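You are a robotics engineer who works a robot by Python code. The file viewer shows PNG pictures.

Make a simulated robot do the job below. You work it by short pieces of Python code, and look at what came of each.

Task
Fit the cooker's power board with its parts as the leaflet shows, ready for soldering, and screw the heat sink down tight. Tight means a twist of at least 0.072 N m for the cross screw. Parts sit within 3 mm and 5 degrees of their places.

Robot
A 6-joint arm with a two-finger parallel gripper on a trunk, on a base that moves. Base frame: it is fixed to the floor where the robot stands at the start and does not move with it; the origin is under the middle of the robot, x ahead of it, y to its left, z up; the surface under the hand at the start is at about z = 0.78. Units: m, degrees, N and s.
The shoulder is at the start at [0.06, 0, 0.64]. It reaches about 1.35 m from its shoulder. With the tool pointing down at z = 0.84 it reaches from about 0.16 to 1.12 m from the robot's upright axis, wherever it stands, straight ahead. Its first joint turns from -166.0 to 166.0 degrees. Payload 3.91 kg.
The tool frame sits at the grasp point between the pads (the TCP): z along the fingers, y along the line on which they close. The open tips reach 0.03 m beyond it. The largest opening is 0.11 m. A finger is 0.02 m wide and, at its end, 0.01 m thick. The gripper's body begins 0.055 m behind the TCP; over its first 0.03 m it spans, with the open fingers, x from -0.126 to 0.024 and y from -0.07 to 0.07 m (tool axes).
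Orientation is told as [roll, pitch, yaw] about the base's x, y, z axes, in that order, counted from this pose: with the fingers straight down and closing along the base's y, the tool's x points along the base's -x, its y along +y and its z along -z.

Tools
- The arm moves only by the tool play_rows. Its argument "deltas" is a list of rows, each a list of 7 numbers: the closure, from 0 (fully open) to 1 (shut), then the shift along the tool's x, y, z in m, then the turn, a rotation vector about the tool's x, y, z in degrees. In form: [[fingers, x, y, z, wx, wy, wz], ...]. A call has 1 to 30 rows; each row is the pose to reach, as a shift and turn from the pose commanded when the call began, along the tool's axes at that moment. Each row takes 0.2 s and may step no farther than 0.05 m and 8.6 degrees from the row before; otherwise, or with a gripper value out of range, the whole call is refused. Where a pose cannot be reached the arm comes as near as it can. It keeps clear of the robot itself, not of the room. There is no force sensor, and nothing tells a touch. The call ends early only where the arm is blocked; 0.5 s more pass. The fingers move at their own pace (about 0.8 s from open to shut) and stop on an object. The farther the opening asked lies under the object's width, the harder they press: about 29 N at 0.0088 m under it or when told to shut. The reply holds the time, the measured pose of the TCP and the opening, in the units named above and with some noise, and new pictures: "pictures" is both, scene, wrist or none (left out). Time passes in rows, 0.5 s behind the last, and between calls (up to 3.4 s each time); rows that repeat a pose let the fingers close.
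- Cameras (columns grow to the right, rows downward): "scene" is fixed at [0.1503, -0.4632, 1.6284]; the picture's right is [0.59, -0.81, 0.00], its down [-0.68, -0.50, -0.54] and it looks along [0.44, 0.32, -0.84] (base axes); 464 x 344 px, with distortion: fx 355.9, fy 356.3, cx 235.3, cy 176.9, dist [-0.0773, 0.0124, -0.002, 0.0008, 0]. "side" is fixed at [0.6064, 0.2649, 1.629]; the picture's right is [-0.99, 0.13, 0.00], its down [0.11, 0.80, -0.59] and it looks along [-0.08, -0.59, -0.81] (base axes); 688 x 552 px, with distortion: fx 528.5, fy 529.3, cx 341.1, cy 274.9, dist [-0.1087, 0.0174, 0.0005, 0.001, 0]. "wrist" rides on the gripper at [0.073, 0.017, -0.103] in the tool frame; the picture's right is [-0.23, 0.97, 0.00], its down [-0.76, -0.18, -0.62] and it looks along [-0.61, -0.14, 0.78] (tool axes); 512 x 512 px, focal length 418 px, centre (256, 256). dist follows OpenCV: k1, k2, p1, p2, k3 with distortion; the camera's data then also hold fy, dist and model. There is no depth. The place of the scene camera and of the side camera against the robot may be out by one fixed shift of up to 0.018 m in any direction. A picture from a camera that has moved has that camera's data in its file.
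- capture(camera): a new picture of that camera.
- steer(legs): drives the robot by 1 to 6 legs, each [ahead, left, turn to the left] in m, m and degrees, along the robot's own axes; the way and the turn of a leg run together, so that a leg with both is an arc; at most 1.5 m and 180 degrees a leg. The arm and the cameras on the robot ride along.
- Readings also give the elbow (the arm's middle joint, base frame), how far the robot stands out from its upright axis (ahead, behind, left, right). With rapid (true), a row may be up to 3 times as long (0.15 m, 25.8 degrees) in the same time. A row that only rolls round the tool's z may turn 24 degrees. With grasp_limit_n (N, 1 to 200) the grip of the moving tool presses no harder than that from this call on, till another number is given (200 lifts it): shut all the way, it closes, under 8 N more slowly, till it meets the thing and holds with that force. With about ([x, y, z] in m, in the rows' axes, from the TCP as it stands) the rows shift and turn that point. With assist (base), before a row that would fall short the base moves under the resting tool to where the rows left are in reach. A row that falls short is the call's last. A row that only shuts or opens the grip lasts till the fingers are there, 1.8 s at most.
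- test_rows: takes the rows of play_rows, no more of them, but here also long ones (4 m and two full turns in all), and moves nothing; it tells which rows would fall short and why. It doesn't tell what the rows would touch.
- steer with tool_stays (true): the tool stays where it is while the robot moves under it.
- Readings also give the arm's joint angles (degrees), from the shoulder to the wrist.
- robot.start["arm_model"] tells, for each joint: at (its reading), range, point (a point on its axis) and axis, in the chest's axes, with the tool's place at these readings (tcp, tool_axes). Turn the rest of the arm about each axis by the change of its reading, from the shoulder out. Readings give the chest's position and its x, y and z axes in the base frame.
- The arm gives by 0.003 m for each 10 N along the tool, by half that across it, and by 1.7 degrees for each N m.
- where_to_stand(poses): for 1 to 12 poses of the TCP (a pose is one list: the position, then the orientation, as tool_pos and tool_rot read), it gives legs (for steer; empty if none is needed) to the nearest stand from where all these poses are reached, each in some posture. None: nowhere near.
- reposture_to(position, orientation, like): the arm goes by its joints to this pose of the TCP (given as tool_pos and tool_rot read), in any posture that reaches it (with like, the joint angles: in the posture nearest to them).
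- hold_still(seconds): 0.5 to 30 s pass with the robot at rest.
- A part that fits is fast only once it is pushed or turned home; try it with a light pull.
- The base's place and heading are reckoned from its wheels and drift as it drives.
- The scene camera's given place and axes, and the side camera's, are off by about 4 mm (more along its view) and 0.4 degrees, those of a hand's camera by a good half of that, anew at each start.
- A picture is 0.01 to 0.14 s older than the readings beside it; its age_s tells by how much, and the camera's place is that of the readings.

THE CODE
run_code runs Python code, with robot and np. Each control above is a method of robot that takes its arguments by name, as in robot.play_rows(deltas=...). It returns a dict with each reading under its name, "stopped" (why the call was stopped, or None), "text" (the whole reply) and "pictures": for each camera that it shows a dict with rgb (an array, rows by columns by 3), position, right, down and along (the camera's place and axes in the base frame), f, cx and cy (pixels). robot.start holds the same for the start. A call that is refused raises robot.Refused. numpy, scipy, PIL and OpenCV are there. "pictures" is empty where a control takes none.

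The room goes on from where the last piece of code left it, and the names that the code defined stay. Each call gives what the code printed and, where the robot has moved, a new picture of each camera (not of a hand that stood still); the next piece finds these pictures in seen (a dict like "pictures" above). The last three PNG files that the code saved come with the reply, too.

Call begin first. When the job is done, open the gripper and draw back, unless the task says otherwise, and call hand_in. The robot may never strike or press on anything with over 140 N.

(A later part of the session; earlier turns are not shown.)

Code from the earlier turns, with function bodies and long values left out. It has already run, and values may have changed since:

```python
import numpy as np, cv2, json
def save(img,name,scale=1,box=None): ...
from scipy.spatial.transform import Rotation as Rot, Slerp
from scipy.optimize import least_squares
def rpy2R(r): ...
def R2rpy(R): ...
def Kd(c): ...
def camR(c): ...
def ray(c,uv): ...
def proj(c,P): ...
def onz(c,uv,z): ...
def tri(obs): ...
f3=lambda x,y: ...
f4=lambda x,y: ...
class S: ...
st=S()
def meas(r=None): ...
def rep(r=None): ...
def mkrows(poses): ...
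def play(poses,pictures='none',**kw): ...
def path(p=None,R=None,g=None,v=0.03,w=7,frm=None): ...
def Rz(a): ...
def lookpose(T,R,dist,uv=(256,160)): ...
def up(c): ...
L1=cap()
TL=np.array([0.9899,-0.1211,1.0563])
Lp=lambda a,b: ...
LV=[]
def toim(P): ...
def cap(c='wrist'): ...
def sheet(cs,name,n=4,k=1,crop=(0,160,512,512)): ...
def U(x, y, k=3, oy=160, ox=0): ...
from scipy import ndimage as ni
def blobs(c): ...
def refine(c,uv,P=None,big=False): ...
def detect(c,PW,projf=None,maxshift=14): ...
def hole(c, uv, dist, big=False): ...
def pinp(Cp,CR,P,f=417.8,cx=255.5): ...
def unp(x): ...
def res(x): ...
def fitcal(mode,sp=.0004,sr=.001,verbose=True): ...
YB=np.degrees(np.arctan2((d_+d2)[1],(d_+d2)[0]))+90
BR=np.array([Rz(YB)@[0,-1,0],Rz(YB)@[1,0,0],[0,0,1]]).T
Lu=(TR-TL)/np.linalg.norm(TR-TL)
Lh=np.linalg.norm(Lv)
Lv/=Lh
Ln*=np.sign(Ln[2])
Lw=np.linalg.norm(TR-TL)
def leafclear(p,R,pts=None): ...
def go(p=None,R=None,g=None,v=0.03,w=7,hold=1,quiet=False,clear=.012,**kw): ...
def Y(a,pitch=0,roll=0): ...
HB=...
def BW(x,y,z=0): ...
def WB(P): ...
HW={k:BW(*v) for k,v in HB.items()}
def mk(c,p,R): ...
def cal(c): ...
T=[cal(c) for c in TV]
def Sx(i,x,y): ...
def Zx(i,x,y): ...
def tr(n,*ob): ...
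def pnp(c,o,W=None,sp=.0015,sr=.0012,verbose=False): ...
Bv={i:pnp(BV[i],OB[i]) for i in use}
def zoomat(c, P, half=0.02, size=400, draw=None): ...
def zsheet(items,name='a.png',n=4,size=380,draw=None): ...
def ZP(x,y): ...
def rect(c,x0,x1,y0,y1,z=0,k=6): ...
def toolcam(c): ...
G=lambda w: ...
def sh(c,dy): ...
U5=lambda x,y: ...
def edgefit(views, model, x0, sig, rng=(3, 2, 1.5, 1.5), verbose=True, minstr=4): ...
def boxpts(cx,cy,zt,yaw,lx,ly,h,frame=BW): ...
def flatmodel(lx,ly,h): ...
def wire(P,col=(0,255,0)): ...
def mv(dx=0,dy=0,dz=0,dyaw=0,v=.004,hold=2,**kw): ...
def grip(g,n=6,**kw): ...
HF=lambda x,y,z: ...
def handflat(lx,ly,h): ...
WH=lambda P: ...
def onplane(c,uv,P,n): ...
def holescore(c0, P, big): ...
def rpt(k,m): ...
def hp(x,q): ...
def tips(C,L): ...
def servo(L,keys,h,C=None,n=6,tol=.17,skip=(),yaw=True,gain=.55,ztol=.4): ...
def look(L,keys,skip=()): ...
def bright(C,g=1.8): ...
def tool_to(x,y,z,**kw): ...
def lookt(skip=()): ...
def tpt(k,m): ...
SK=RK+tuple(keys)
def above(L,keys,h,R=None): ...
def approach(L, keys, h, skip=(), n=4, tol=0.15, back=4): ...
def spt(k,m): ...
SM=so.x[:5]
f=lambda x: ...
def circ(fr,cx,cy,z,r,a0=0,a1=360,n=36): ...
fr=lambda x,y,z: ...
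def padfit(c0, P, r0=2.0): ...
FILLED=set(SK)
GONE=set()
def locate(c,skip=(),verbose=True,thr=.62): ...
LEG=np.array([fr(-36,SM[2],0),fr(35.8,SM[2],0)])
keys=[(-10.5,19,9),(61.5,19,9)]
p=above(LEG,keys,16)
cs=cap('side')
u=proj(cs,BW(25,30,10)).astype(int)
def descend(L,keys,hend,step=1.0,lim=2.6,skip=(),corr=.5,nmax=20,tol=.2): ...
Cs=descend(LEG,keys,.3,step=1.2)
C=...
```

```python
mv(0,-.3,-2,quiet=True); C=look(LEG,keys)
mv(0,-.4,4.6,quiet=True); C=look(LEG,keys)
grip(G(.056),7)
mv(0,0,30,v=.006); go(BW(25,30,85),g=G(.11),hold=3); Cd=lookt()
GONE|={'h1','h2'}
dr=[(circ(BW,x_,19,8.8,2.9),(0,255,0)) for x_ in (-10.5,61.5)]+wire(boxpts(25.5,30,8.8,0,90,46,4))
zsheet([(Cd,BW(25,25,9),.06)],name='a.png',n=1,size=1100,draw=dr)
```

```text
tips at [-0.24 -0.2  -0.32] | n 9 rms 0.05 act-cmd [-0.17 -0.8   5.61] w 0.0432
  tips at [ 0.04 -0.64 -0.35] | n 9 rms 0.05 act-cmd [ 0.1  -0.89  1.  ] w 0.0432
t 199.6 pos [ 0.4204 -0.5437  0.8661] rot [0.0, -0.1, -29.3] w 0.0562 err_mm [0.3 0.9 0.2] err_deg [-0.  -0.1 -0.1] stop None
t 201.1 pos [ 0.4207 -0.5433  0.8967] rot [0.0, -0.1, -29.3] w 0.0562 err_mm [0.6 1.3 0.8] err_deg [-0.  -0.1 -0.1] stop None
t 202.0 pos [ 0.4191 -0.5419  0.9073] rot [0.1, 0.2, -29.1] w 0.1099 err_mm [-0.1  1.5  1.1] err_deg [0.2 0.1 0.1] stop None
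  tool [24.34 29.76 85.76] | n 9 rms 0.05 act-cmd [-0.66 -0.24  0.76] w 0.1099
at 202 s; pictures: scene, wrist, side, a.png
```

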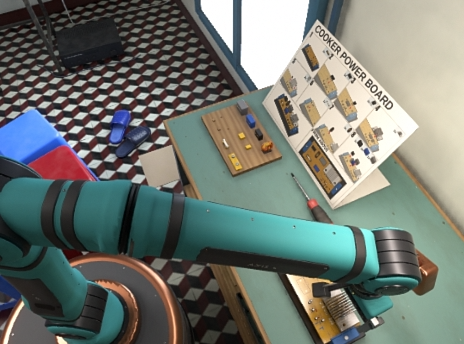

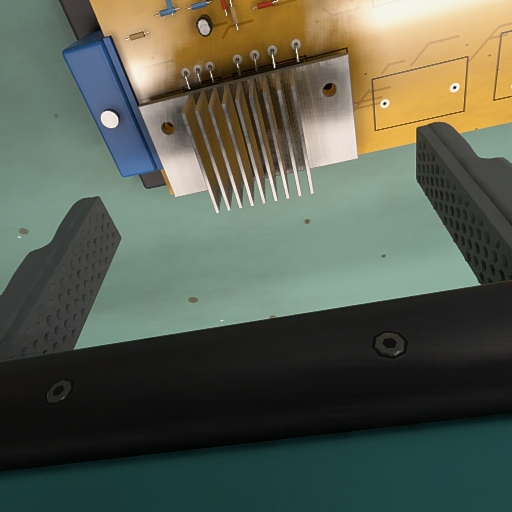

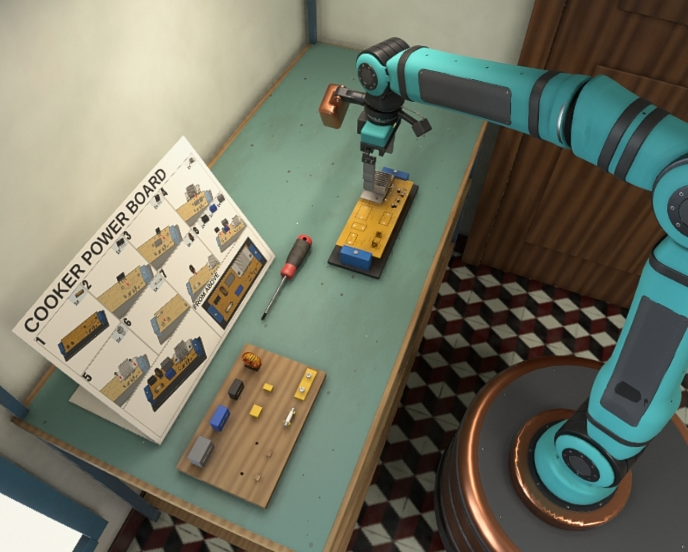

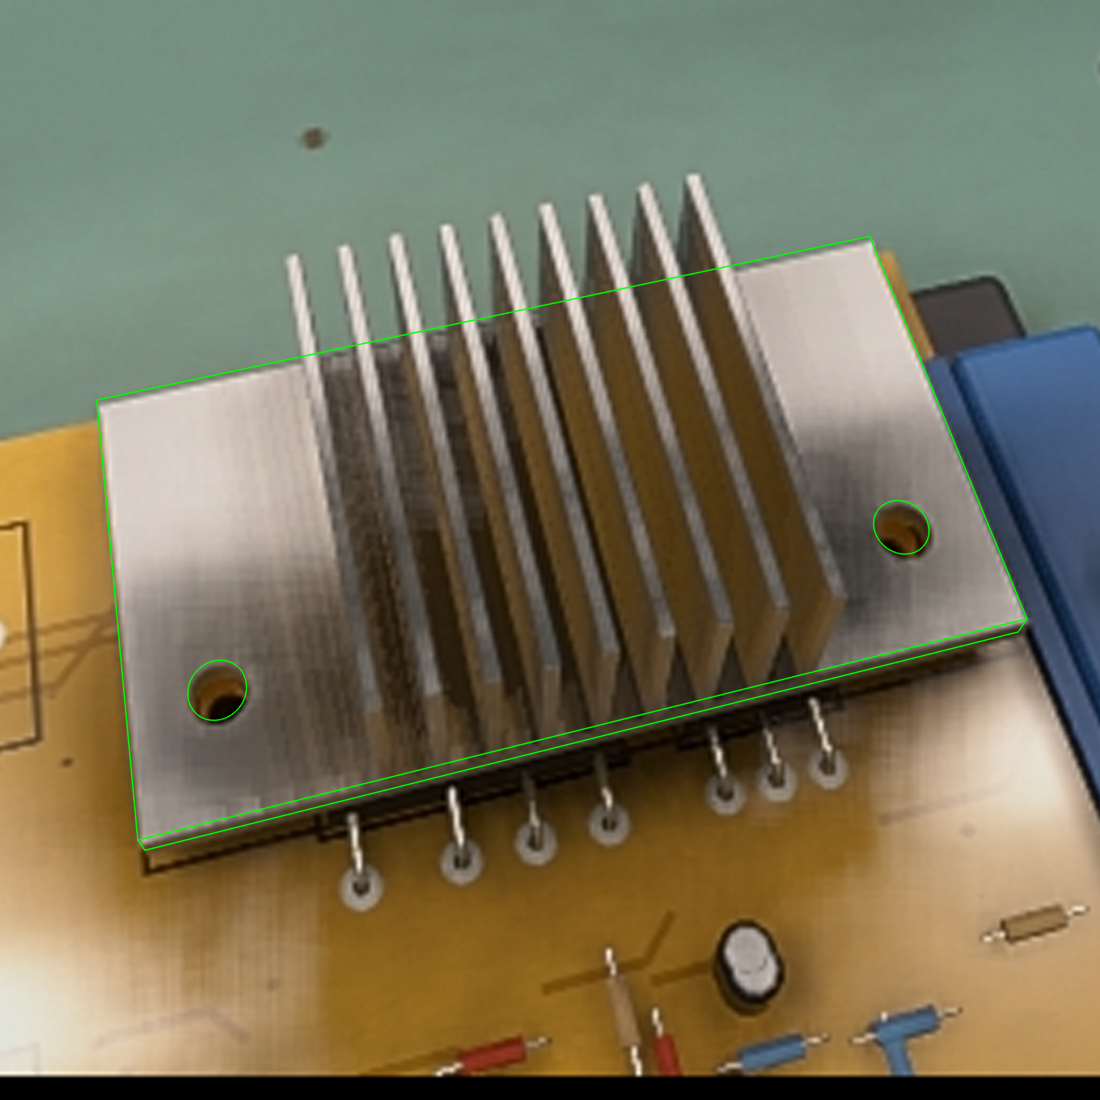

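```python
print(WB([0.6987,-0.2615,0.785]),WB([0.6081,-0.4293,0.80]))
DV=[]
go(BW(0,30,130))
for (x_,y_,z_,yaw,d) in [(-230,125,-22,YB+13,.27),(-190,125,-22,YB,.21),(-290,125,-32,YB,.2),(-240,125,-25,YB-70,.28),(-240,125,-25,YB+70,.28)]:
    R=Y(yaw); p=lookpose(BW(x_,y_,z_),R,d,uv=(256,150)); print(WB(p))
    assert WB(p)[2]>50
    go(p,R,hold=2); DV.append(cap())
sheet(DV,'a.png',3)
save(up(DV[0]),'b.png',3,(0,160,512,512)); save(up(DV[2]),'c.png',3,(0,160,512,512))
```

```text
[-357.4721  136.1885  -36.2   ] [-166.7979  139.11    -21.2   ]
t 203.0 pos [ 0.431  -0.5211  0.9524] rot [0.1, 0.2, -29.1] w 0.1099 err_mm [-0.4  0.4  1.2] err_deg [0.2 0.1 0.1] stop None
[-230.2314   88.3052  120.8345]
t 205.2 pos [ 0.5949 -0.3501  0.9419] rot [-0.3, 0.3, -16.3] w 0.1099 err_mm [ 0.1 -1.  -0.1] err_deg [-0.2  0.4 -0.1] stop None
[-192.8177  113.4538   66.2046]
t 206.3 pos [ 0.5969 -0.3933  0.8881] rot [0.2, -0.1, -29.5] w 0.1099 err_mm [-1.5  0.8  0.7] err_deg [ 0.1 -0.2 -0.3] stop None
[-291.874   117.4798   47.0996]
Traceback (most recent call last):
  File "code50", line 7, in <module>
    assert WB(p)[2]>50
           ^^^^^^^^^^^
AssertionError
at 206 s; pictures: scene, wrist, side
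```

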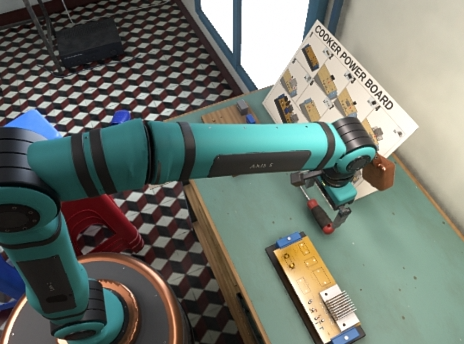

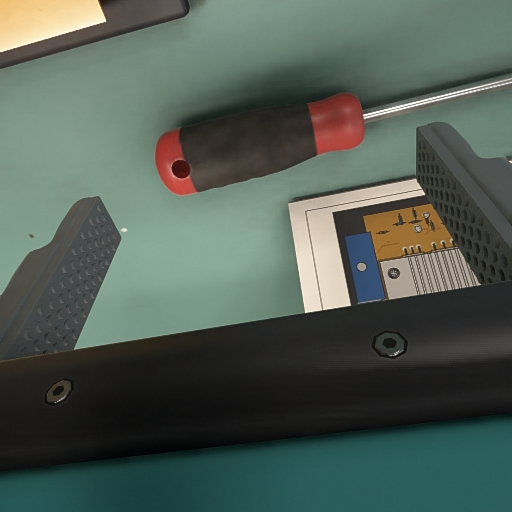

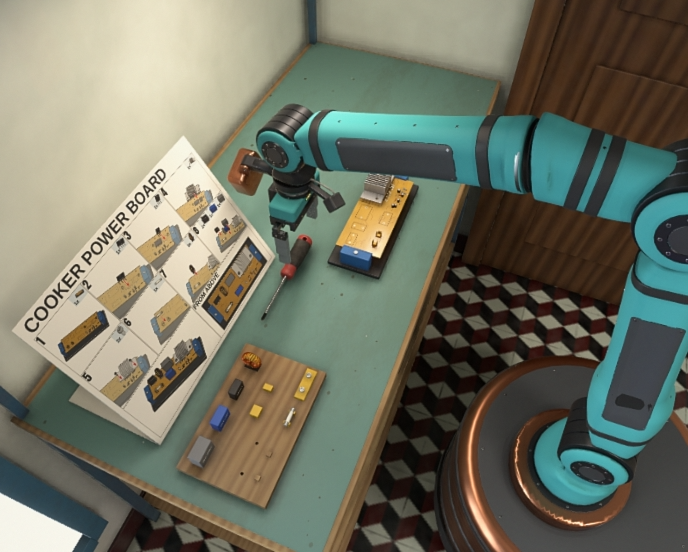

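```python
print('clear',leafclear(st.p,st.R))
go(BW(-230,90,100))
for (x_,y_,z_,yaw,d) in [(-335,130,-32,YB-80,.215),(-240,125,-25,YB-80,.28),(-240,125,-25,YB+70,.28),(-335,130,-32,YB+60,.23)]:
    R=Y(yaw); p=lookpose(BW(x_,y_,z_),R,d,uv=(256,150)); print(WB(p),leafclear(p,R))
    assert WB(p)[2]>50
    if abs(Rot.from_matrix(R@st.R.T).magnitude())>1.5: go(BW(-240,80,115),Y(YB),quiet=True)
    go(p,R,hold=2); DV.append(cap())
sheet(DV,'a.png',3)
save(up(DV[0]),'b.png',3,(0,160,512,512))
D=[cal(c) for c in DV]
zsheet([(D[i],BW(-350,133,-33),.022) for i in (0,2,5)]+[(D[i],BW(-205,127,-22),.06) for i in (1,3,4)],name='c.png',n=3,size=500)
```

```text
clear 0.018599653883496235
t 207.3 pos [ 0.5961 -0.3502  0.9219] rot [-0.2, -0.1, -29.1] w 0.1099 err_mm [-0.  -0.   0.7] err_deg [-0.2  0.   0.1] stop None
[-348.9244  130.8851   60.7571] 0.006170078169280397
Traceback (most recent call last):
  File "code51", line 8, in <module>
    go(p,R,hold=2); DV.append(cap())
    ~~^^^^^^^^^^^^
  File "code13", line 20, in go
    assert cl>clear,('leaflet',cl)
           ^^^^^^^^
AssertionError: ('leaflet', np.float64(0.006170078169280425))
at 207 s; pictures: scene, wrist, side
```

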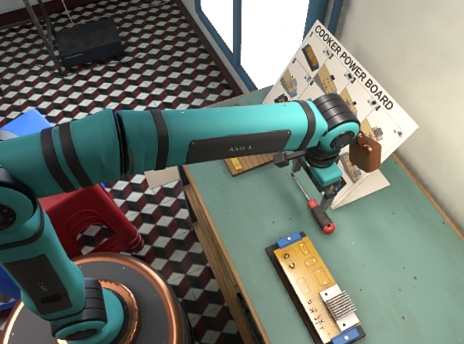

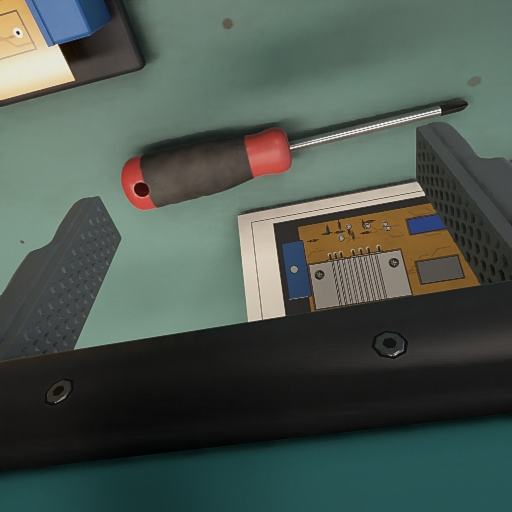

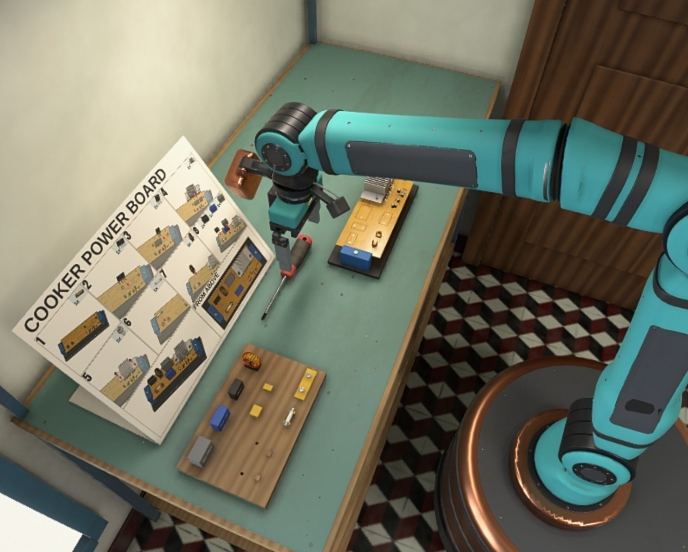

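```python
cN=cap(); DV.append(cN)
sift=cv2.SIFT_create(); mask=np.zeros((512,512),np.uint8); mask[:290,120:410]=255; mask[:120]=255; mask[:190,:410]=255
LC=[mk(c,c['cp'],c['cR']) for c in [L1]+LV]
kd=[sift.detectAndCompute(cv2.cvtColor(c['rgb'],cv2.COLOR_RGB2GRAY),mask) for c in LC]
PP=[]
for j in (1,2,3):
    for m,n_ in cv2.BFMatcher().knnMatch(kd[0][1],kd[j][1],k=2):
        if m.distance<.65*n_.distance:
            a,b=np.array(kd[0][0][m.queryIdx].pt),np.array(kd[j][0][m.trainIdx].pt)
            P,e=tri([(LC[0],a),(LC[j],b)]); ang=np.degrees(np.arccos(ray(LC[0],a)[1]@ray(LC[j],b)[1]))
            if max(e)<3 and ang>10: PP.append(P)
PP=np.array(PP); Q=PP-TL; print(len(PP))
A=np.c_[Q@Lu,Q@Lv,np.ones(len(Q))]; co=least_squares(lambda x:A@x-Q@Ln,[0,0,0],loss='soft_l1',f_scale=.001).x; print(co)
BRc=tri([(cal(cN),np.array([238,215.])),(cal(DV[1]),np.array([289,202.])),(Bv[0],U(298,297))]); print(BRc,WB(BRc[0]),(BRc[0]-TL)@np.array([Lu,Lv,Ln]).T,Lw,Lh)
BLc=tri([(T[0],U(143,93,1)),(T[6],U(236,758-704,1))]); print(BLc,WB(BLc[0]),(BLc[0]-TL)@np.array([Lu,Lv,Ln]).T)
```

```text
167
[-0.0069 -0.0152  0.003 ]
(array([ 0.6507, -0.4166,  0.7811]), [0.7, 1.4, 0.4]) [-198.6489  170.047   -40.1342] [ 0.4251  0.3122 -0.0056] 0.4177738862111896 0.30455556700150876
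(array([ 0.8698, -0.0514,  0.7711]), [0.2, 0.2]) [-624.326   182.831   -50.1246] [-0.0007  0.3167 -0.0183]
at 207 s; pictures: none, as the robot has not moved
```

```python
def HPw(g):
    h=.055*(1-g)
    return np.array([[x,y,z] for x,ys,zs in [(-.128,(-.05,.05),(-.07,-.16)),(.105,(-.005,.04),(-.08,-.13)),(.025,(-.07,.07),(-.055,-.1)),(-.025,(-.07,.07),(-.055,-.1)),(.01,(-h-.011,h+.011),(.03,)),(-.01,(-h-.011,h+.011),(.03,)),(.01,(-h-.016,h+.016),(.014,)),(-.01,(-h-.016,h+.016),(.014,))] for y in ys for z in zs])
def leafclear(p,R,g=None):
    Q=p+HPw(st.g if g is None else g)@R.T-TL
    a,b,n=Q@Lu,Q@Lv,Q@Ln; n=n-(co[0]*a+co[1]*b+co[2])
    da=np.maximum(0,np.maximum(-a-.005,a-Lw-.008)); db=np.maximum(0,-b)
    return np.min(np.where((da==0)&(db==0),n,np.sqrt(da**2+db**2+np.maximum(n,0)**2)))
def go(p=None,R=None,g=None,v=0.03,w=7,hold=1,quiet=False,clear=.01,**kw):
    ps=path(p,R,g,v,w); ps+= [ps[-1]]*hold
    cl=min(leafclear(q[1],q[2],q[0]) for q in ps)
    assert cl>clear,('leaflet',cl)
    r=play(ps,**kw)
    if not quiet: rep(r)
    return r
go(BW(-300,40,100),Y(YB),g=G(.03))
SV=[]
for yaw,z_ in [(YB+90,45),(YB+30,45),(YB-30,45),(YB-90,60),(YB-90,35)]:
    R=Y(yaw); go(BW(-436,-6,z_),R,hold=2); SV.append(cap())
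S_=[cal(c) for c in SV]
zsheet([(c,BW(-436,-6,-16),.03) for c in S_],n=3,size=500)
D=[cal(c) for c in DV]
zsheet([(D[i],BW(-255,127,-25),.11) for i in (0,2)]+[(D[1],BW(-205,127,-25),.06),(D[2],BW(-345,130,-36),.02)],name='b.png',n=2,size=750)
```

```text
t 208.6 pos [ 0.5857 -0.2643  0.9239] rot [-0.1, -0.2, -29.1] w 0.0621 err_mm [-1.   0.4  2.7] err_deg [-0.2 -0.1  0.1] stop None
t 212.1 pos [ 0.6142 -0.1237  0.8679] rot [-0.1, 0.2, 60.7] w 0.0301 err_mm [ 1.2 -0.2  1.7] err_deg [-0.2  0.  -0.1] stop None
t 214.4 pos [ 0.613  -0.123   0.8669] rot [0.1, 0.1, 0.7] w 0.0301 err_mm [0.  0.5 0.7] err_deg [ 0.1  0.1 -0.1] stop None
t 216.7 pos [ 0.6124 -0.1231  0.8685] rot [0.1, 0.2, -59.3] w 0.0301 err_mm [-0.6  0.4  2.3] err_deg [ 0.2  0.  -0.1] stop None
t 219.4 pos [ 0.6136 -0.1228  0.8829] rot [-0.2, 0.0, -119.4] w 0.0301 err_mm [0.6 0.7 1.7] err_deg [ 0.1  0.2 -0.2] stop None
t 220.1 pos [ 0.613  -0.1234  0.8583] rot [-0.3, 0.0, -119.4] w 0.0301 err_mm [0.  0.1 2.1] err_deg [ 0.1  0.3 -0.2] stop None
at 220 s; pictures: scene, wrist, side, a.png, b.png
```

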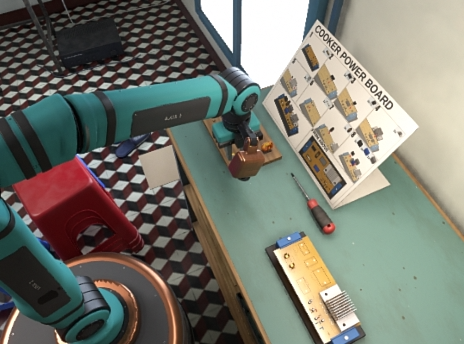

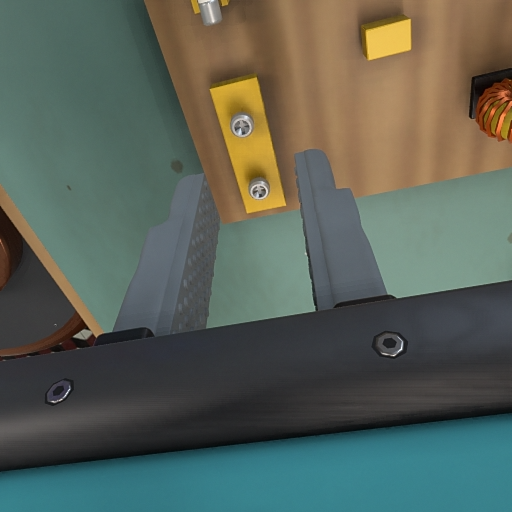

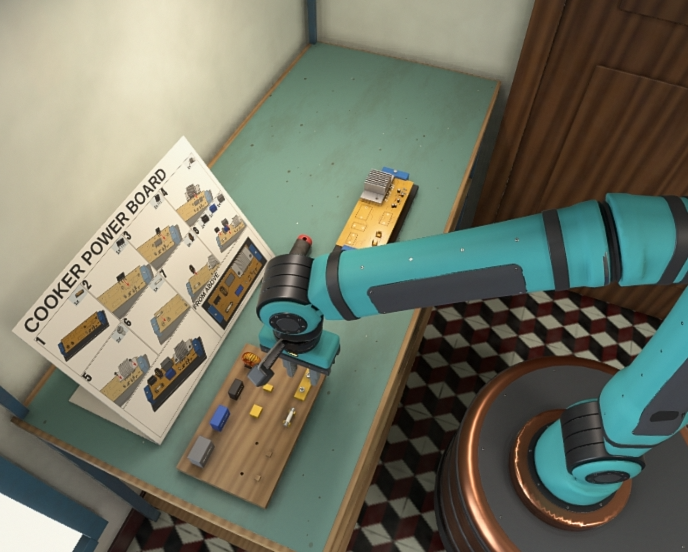

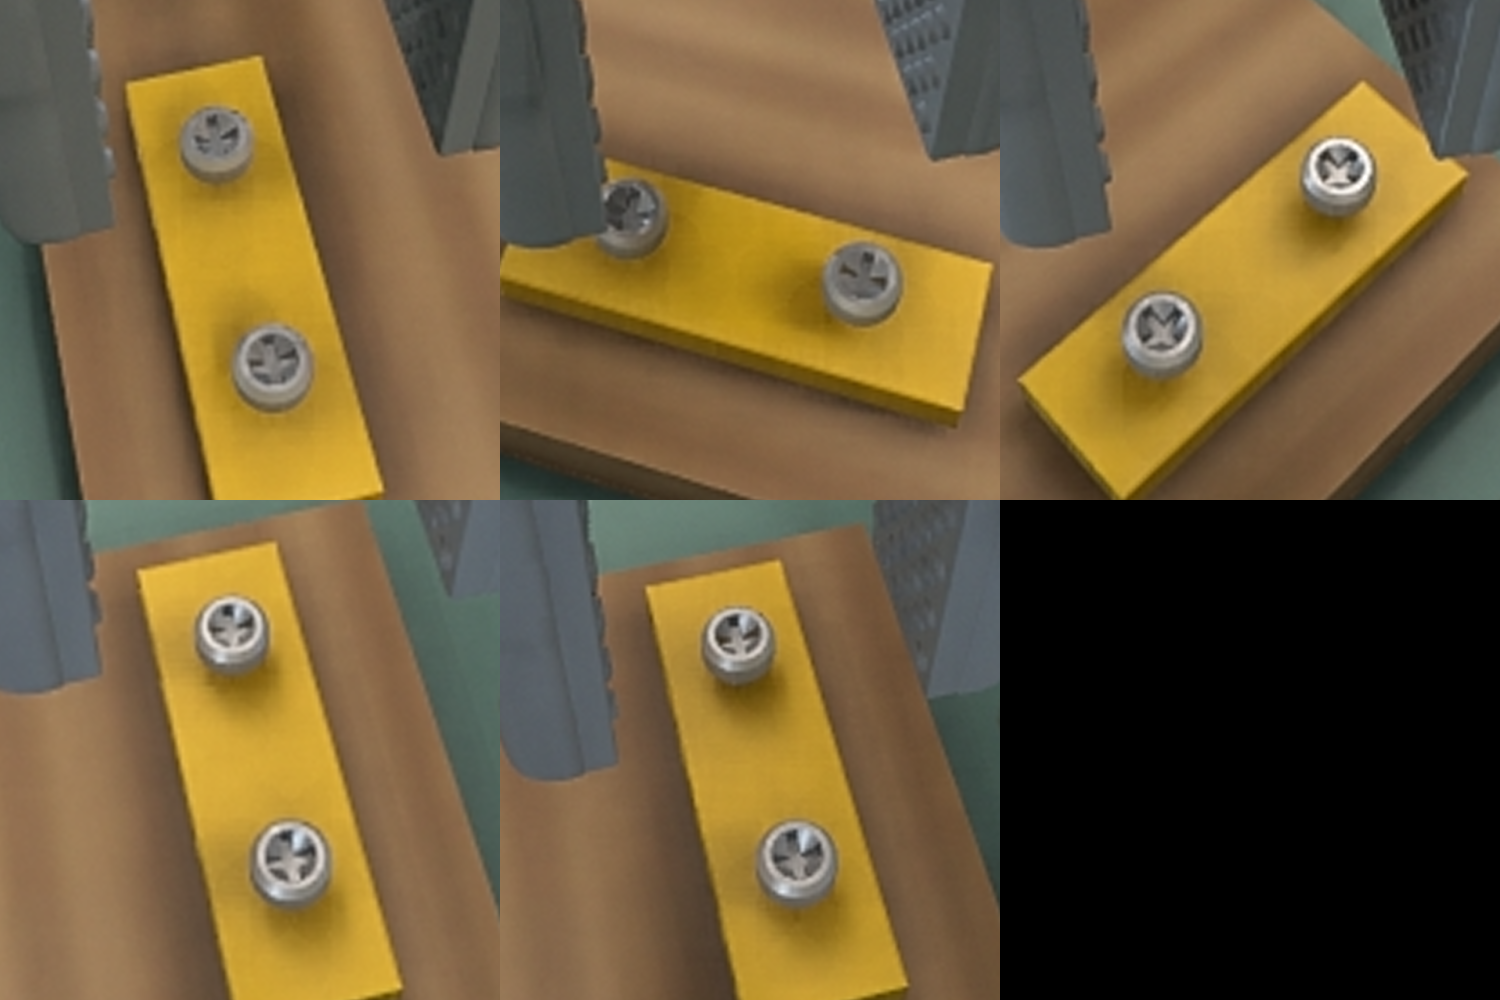

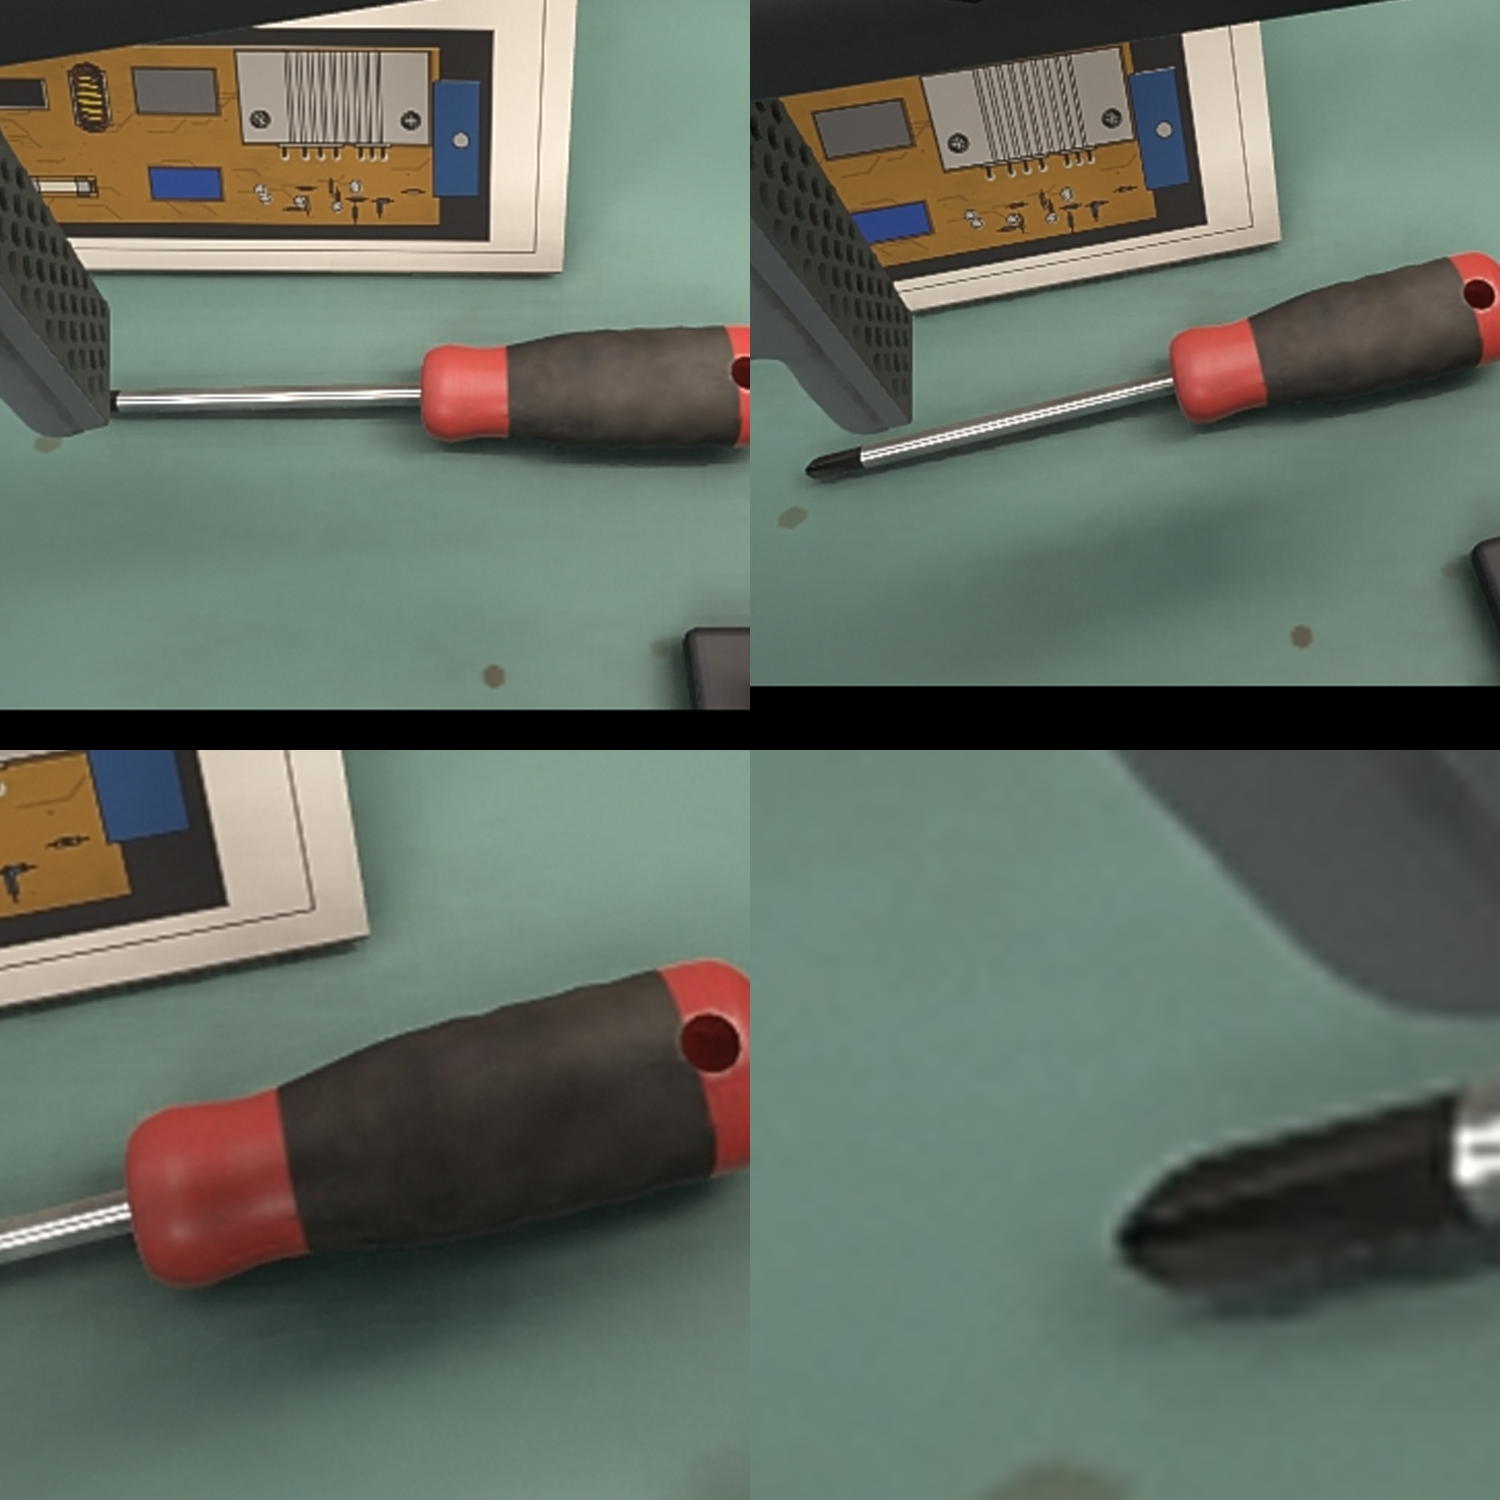

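```python
tr('d_tip',ZP(806,471),(D[2],ZP(1112,1243)[1]),(T[1],U(1177,130)),(T[0],U(457,133,1)))
tr('d_hole',ZP(1479,294),ZP(710,1043),(Bv[0],U(388,363)),(Bv[2],U(646-512,113,1)))
tr('d_neck',ZP(421,393),ZP(1172,381),ZP(130,1211))
tr('spot1',ZP(494,676),ZP(1301,636))
zsheet([(c,BW(-436,-6,-16),.03) for c in S_],name='z.png',n=3,size=500)
K=[dict(FL=(126,83),BL=(262,55),BR=(383,490),s1=(216,136),s2=(273,359)),dict(BR=(994,264),FR=(963,411),s1=(631,209),s2=(863,275)),dict(BL=(1017,381),BR=(1363,80),FR=(1468,174),s1=(1161,327),s2=(1339,170)),dict(BR=(137,572),FR=(275,541),FL=(402,988),s2=(232,626),s1=(291,857)),dict(BR=(645,588),FR=(780,559),FL=(908,986),s2=(738,635),s1=(797,854))]
KO=[[(k,)+ZP(*v) for k,v in d.items()] for d in K]
def ypt(k,m):
    w,d,sx1,sx2,sz=m[:5]
    if k[0]=='s': return np.array([sx1 if k=='s1' else sx2,0,sz])
    return np.array([w/2*(1 if k[1]=='R' else -1),d/2*(1 if k[0]=='B' else -1),0])
def f(x):
    r=[]
    for i,ob in enumerate(KO):
        for k,c,uv in ob: r.append((proj(c,BW(*(ypt(k,x[:5])+x[5+3*i:8+3*i])))-uv)/.25)
    X=x[5:].reshape(-1,3)
    return np.r_[np.ravel(r),(X-X.mean(0)).ravel()/.6]
so=least_squares(f,np.r_[54,18,-13,13,8,np.tile([-436,-6,-22],5)]); print(so.x[:5],so.x[5:].reshape(-1,3),so.fun.std()); YM=so.x[:5]; YC=so.x[5:].reshape(-1,3)
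print(YC[-1]-WB(S_[-1]['p']),YC[-1]-WB(S_[-1]['p'])+WB(st.p))
import os; os.remove('z.png')
```

```text
d_tip [ 0.6817 -0.2667  0.7856] [-344.7  123.9  -35.6] [0.7, 0.9, 2.7, 2.5]
d_hole [ 0.5866 -0.4318  0.8112] [-154.1  121.5  -10. ] [0.7, 1.3, 0.6, 0.6]
d_neck [ 0.6292 -0.3547  0.7985] [-242.2  121.1  -22.7] [1.0, 0.5, 0.8]
spot1 [ 0.562  -0.3394  0.7792] [-222.7   55.   -42. ] [0.6, 0.6]
[ 55.9927  18.022  -13.9279  13.9209   7.6375] [[-435.9919   -6.7927  -20.9466]
 [-436.3705   -6.6253  -20.2727]
 [-436.5542   -7.0922  -19.7334]
 [-436.1029   -7.0916  -20.0855]
 [-436.7327   -7.6607  -20.1619]] 0.6504083190535035
[ -0.6804  -1.6335 -56.2119] [-436.6804   -7.6335  -21.2119]
at 220 s; pictures: none, as the robot has not moved
```

```python
go(BW(-450.4+1,-7.3,25),g=G(.02),v=.008,hold=3); tool_to(-450.4+1,-7.3,9.6,v=.004,hold=2); c4=cap()
zsheet([(toolcam(c4),HF(0,-1,-25),.018)],n=1,size=800,draw=[(circ(HF,-.25,-1,-23,4.75),(0,255,0))])
```

```text
t 221.4 pos [ 0.619  -0.1105  0.8463] rot [-0.3, 0.0, -119.3] w 0.02 err_mm [0.6 0.7 0.1] err_deg [ 0.1  0.3 -0.1] stop None
t 222.6 pos [ 0.6192 -0.1103  0.8315] rot [-0.3, 0.0, -119.3] w 0.02 err_mm [0.8 0.9 0.7] err_deg [ 0.1  0.3 -0.1] stop None
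at 223 s; pictures: scene, wrist, side, a.png
```

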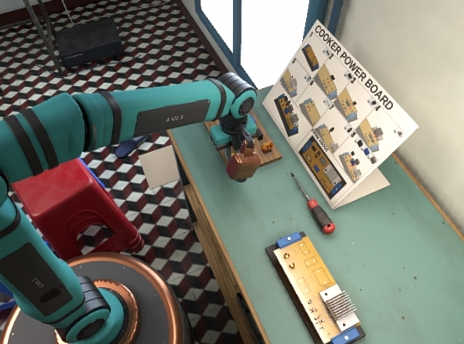

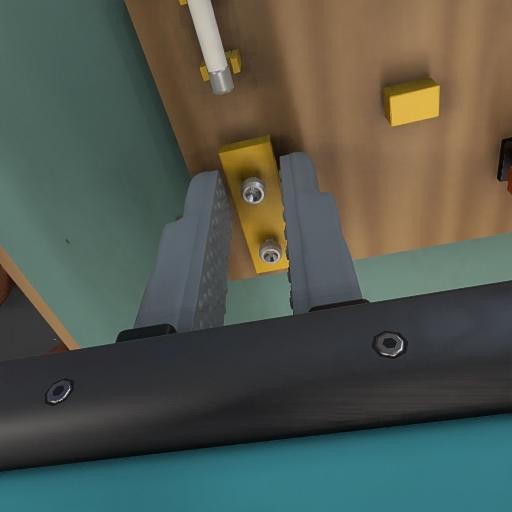

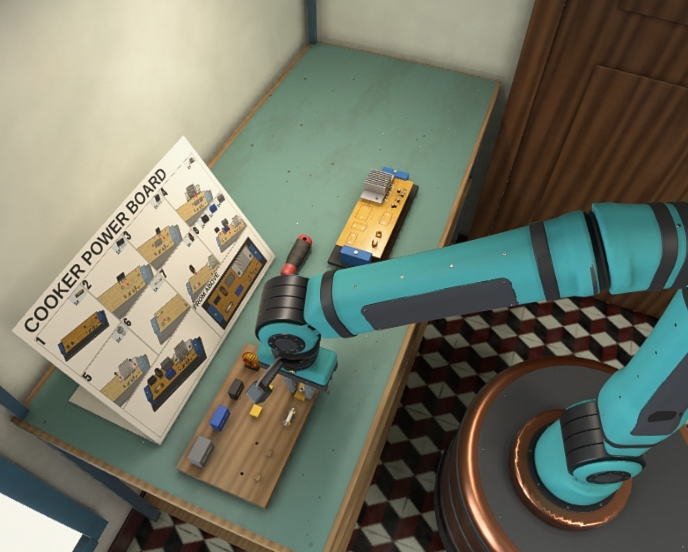

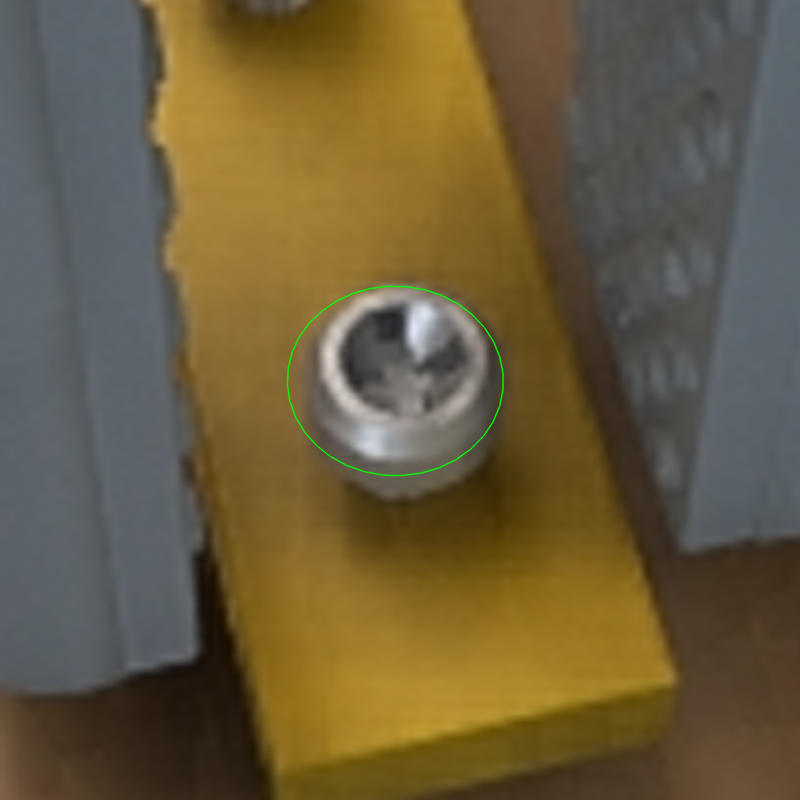

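```python
mv(0,-.3,0,quiet=True)
grip(1.0,8,grasp_limit_n=12); c5=cap()
mv(0,0,6,v=.002); c5b=cap(); mv(0,0,12,v=.003); mv(0,-25,30,v=.015); c6=cap()
zsheet([(bright(toolcam(c),1.2),HF(0,-1,-27),.012) for c in (c5,c5b,c6)],n=3,size=500)
```

```text
t 225.7 pos [ 0.618  -0.1105  0.8318] rot [0.0, -0.2, -119.4] w 0.0081 err_mm [-0.1  0.5  1. ] err_deg [-0.2  0.1 -0.2] stop None
t 226.8 pos [ 0.6178 -0.1118  0.8371] rot [0.0, -0.2, -119.4] w 0.0081 err_mm [-0.3 -0.8  0.3] err_deg [-0.2  0.1 -0.2] stop None
t 228.1 pos [ 0.6176 -0.1115  0.8482] rot [0.0, -0.2, -119.4] w 0.0081 err_mm [-0.5 -0.5 -0.6] err_deg [-0.2  0.1 -0.2] stop None
t 229.2 pos [ 0.5959 -0.0974  0.8797] rot [0.0, -0.2, -119.4] w 0.0081 err_mm [-0.4  1.4  0.9] err_deg [-0.2  0.1 -0.2] stop None
at 229 s; pictures: scene, wrist, side, a.png
```

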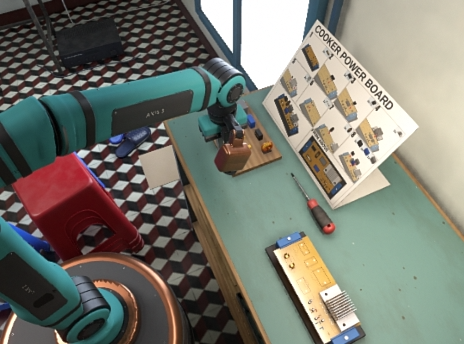

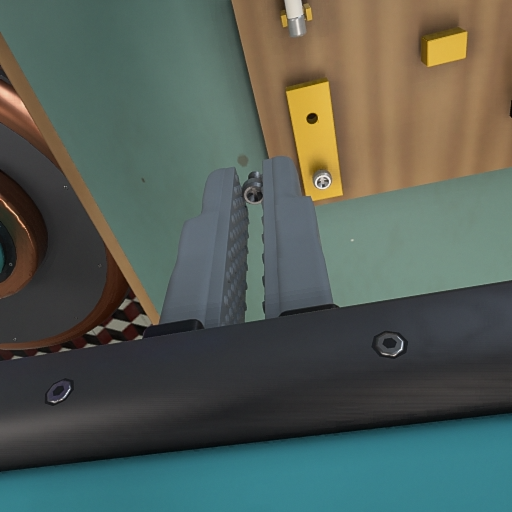

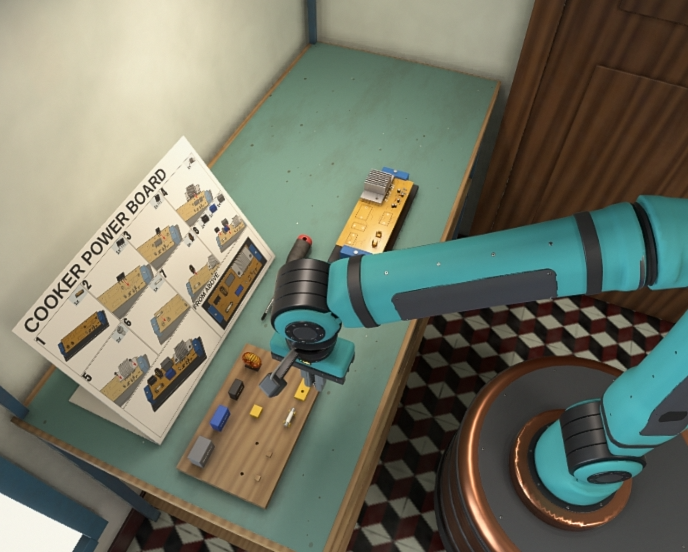

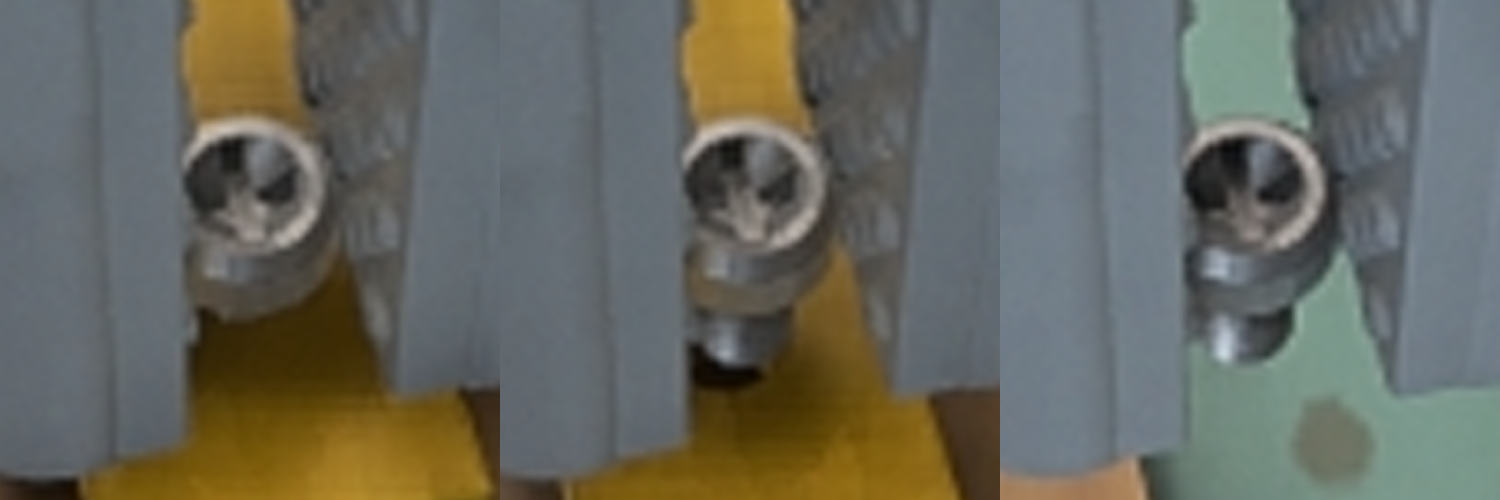

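```python
c_,uv=ZP(1251,186)
for z in (-21.5,-22.5,-23.5): print(WH(onz(c_,uv,-z/1000)))
top=WH(onz(c_,uv,.0225))
for q,rr in (((1240,364),2.3),((1243,316),4.2)):
    c_,uv2=ZP(*q); print(WH(onplane(c_,uv2,HF(0,top[1]-rr,0),np.array([1.,0,0]))))
SCT=top.copy()
LEG=np.array([HF(top[0],top[1],-34.5)]); keys=[(-10.5,18.85,8.8)]
go(st.p+[0,0,.05],v=.02)
p=above(LEG,keys,6); go([p[0],p[1],.93],v=.03); go(p+[0,0,.025],v=.012,hold=2)
C=locate(cap()); print(tips(C,LEG))
save(up(C),'a.png',3,(0,160,512,512))
```

```text
[  0.0625  -0.7462 -21.5   ]
[  0.2089  -0.1808 -22.5   ]
[  0.3552   0.3845 -23.5   ]
[ -0.7945  -2.4808 -35.4404]
[ -1.1592  -4.3808 -26.8492]
t 230.3 pos [ 0.5951 -0.0978  0.9302] rot [0.0, -0.2, -119.4] w 0.0081 err_mm [-1.2  1.   1.4] err_deg [-0.2  0.1 -0.2] stop None
t 234.3 pos [ 0.4272 -0.5089  0.9291] rot [-0.1, 0.0, -119.3] w 0.0081 err_mm [ 0.3 -1.7 -0.9] err_deg [ 0.   0.1 -0.1] stop None
t 235.4 pos [ 0.4267 -0.505   0.8947] rot [-0.1, 0.0, -119.3] w 0.0081 err_mm [-0.2  2.2 -0.8] err_deg [ 0.   0.1 -0.1] stop None
holes g2 b1 b2 rms 0.04 | tool [-11.05  18.37  73.86] act-cmd [-0.73 -0.69 -0.44] rot [-0.06 -0.   -0.08]
[[-11.23    18.1262  39.3606]]
at 235 s; pictures: scene, wrist, side, a.png
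```

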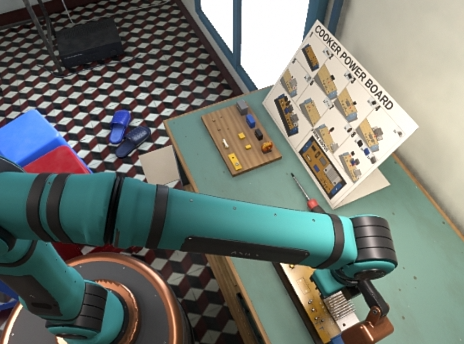

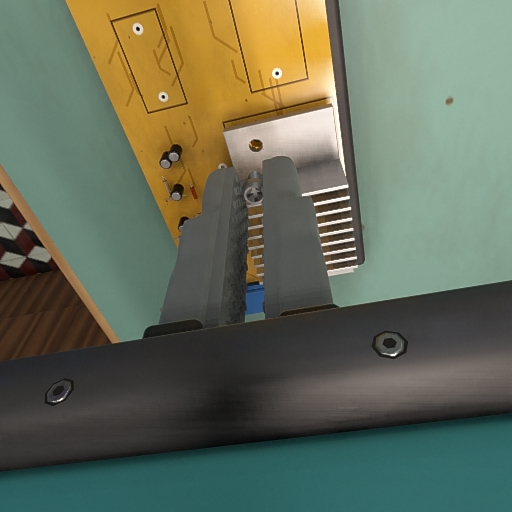

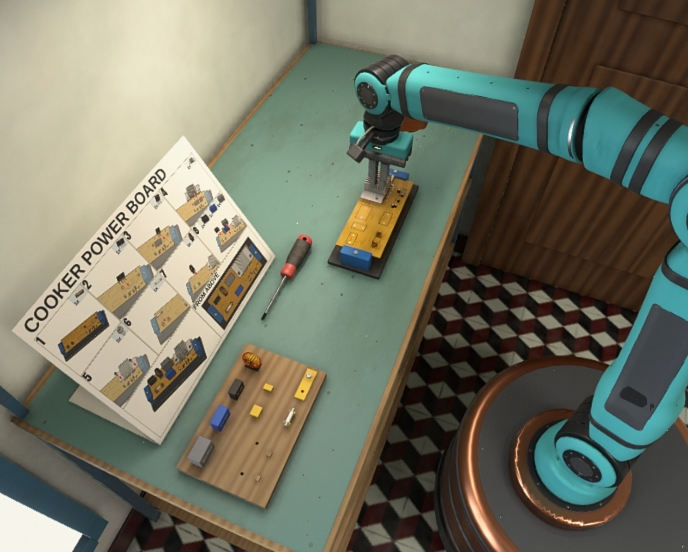

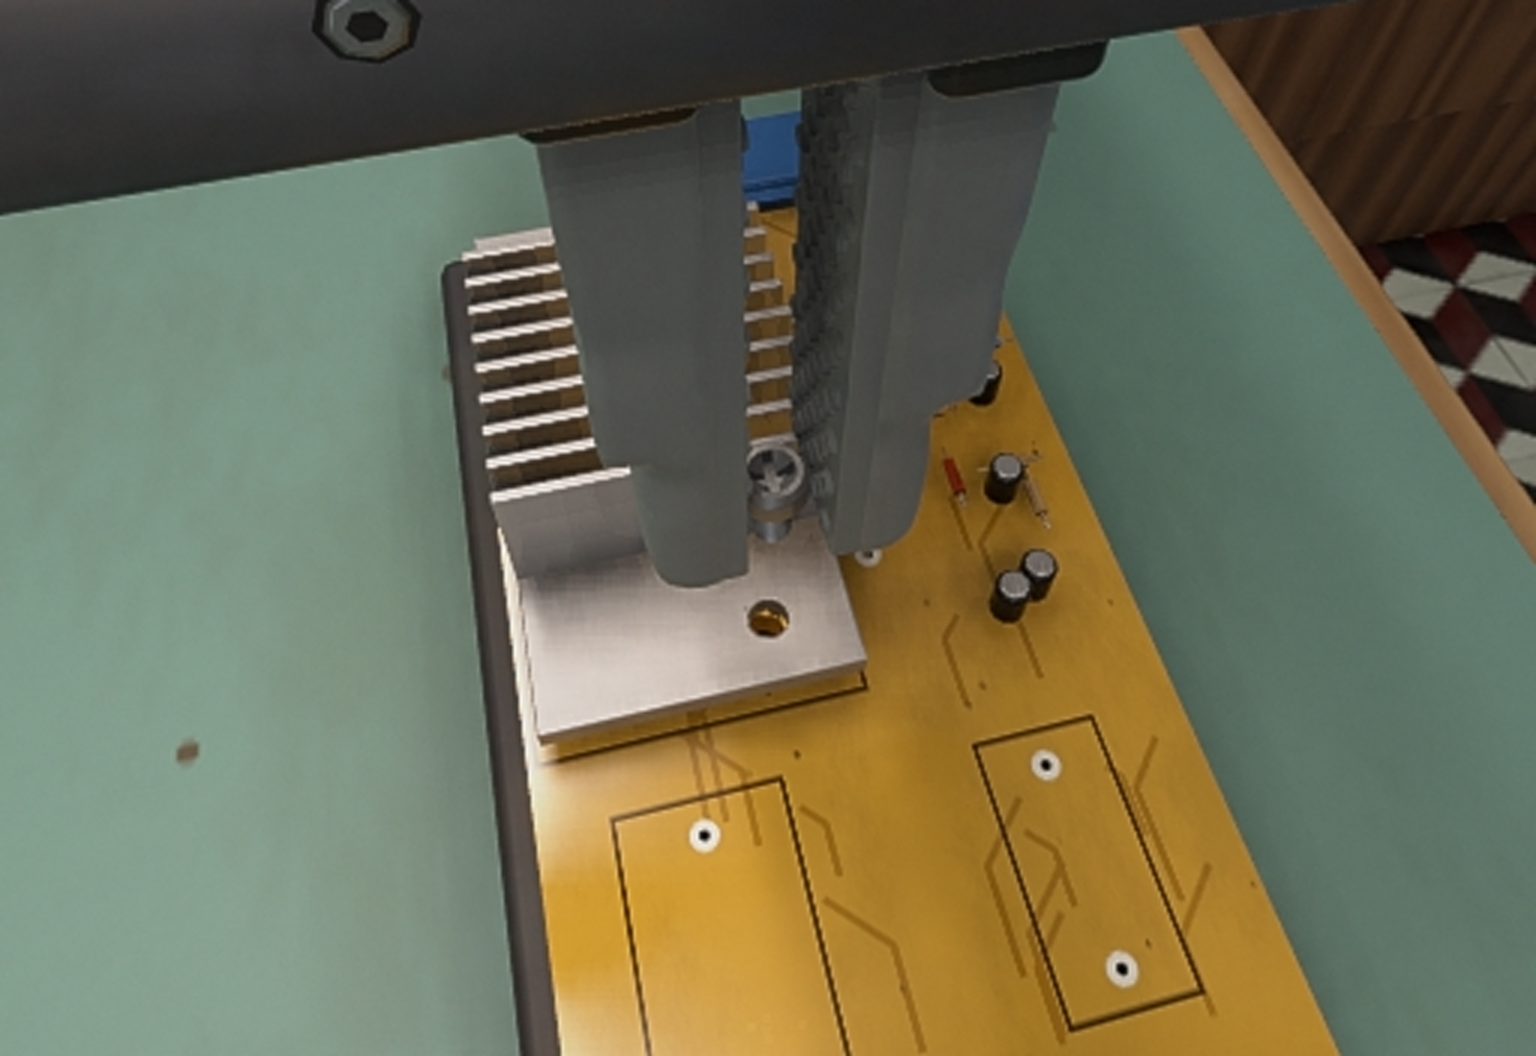

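```python
LEG=np.array([HF(-.15,-.3,-35.2)])
print(WB(onz(C,U(768,619),BW(0,0,8.8)[2])))
go(above(LEG,keys,7),v=.006,hold=2)
C=servo(LEG,keys,1.2,n=8,tol=.25,gain=.7,ztol=.7)
zsheet([(bright(C,1.2),BW(-10.5,19,11),.014)],n=1,size=800)
```

```text
[-10.5244  18.4266   8.8   ]
t 236.7 pos [ 0.4257 -0.5058  0.8731] rot [-0.1, 0.0, -119.3] w 0.0081 err_mm [-0.8  1.3  0.9] err_deg [ 0.   0.1 -0.1] stop None
  tip error [-0.85 -1.32  6.27] yaw 0 | n 3 rms 0.05 act-cmd [-0.85 -1.29  0.47]
  tip error [ 0.1  -0.14  0.18] yaw 0 | n 3 rms 0.06 act-cmd [-0.5  -1.42  0.65]
at 238 s; pictures: scene, wrist, side, a.png
```

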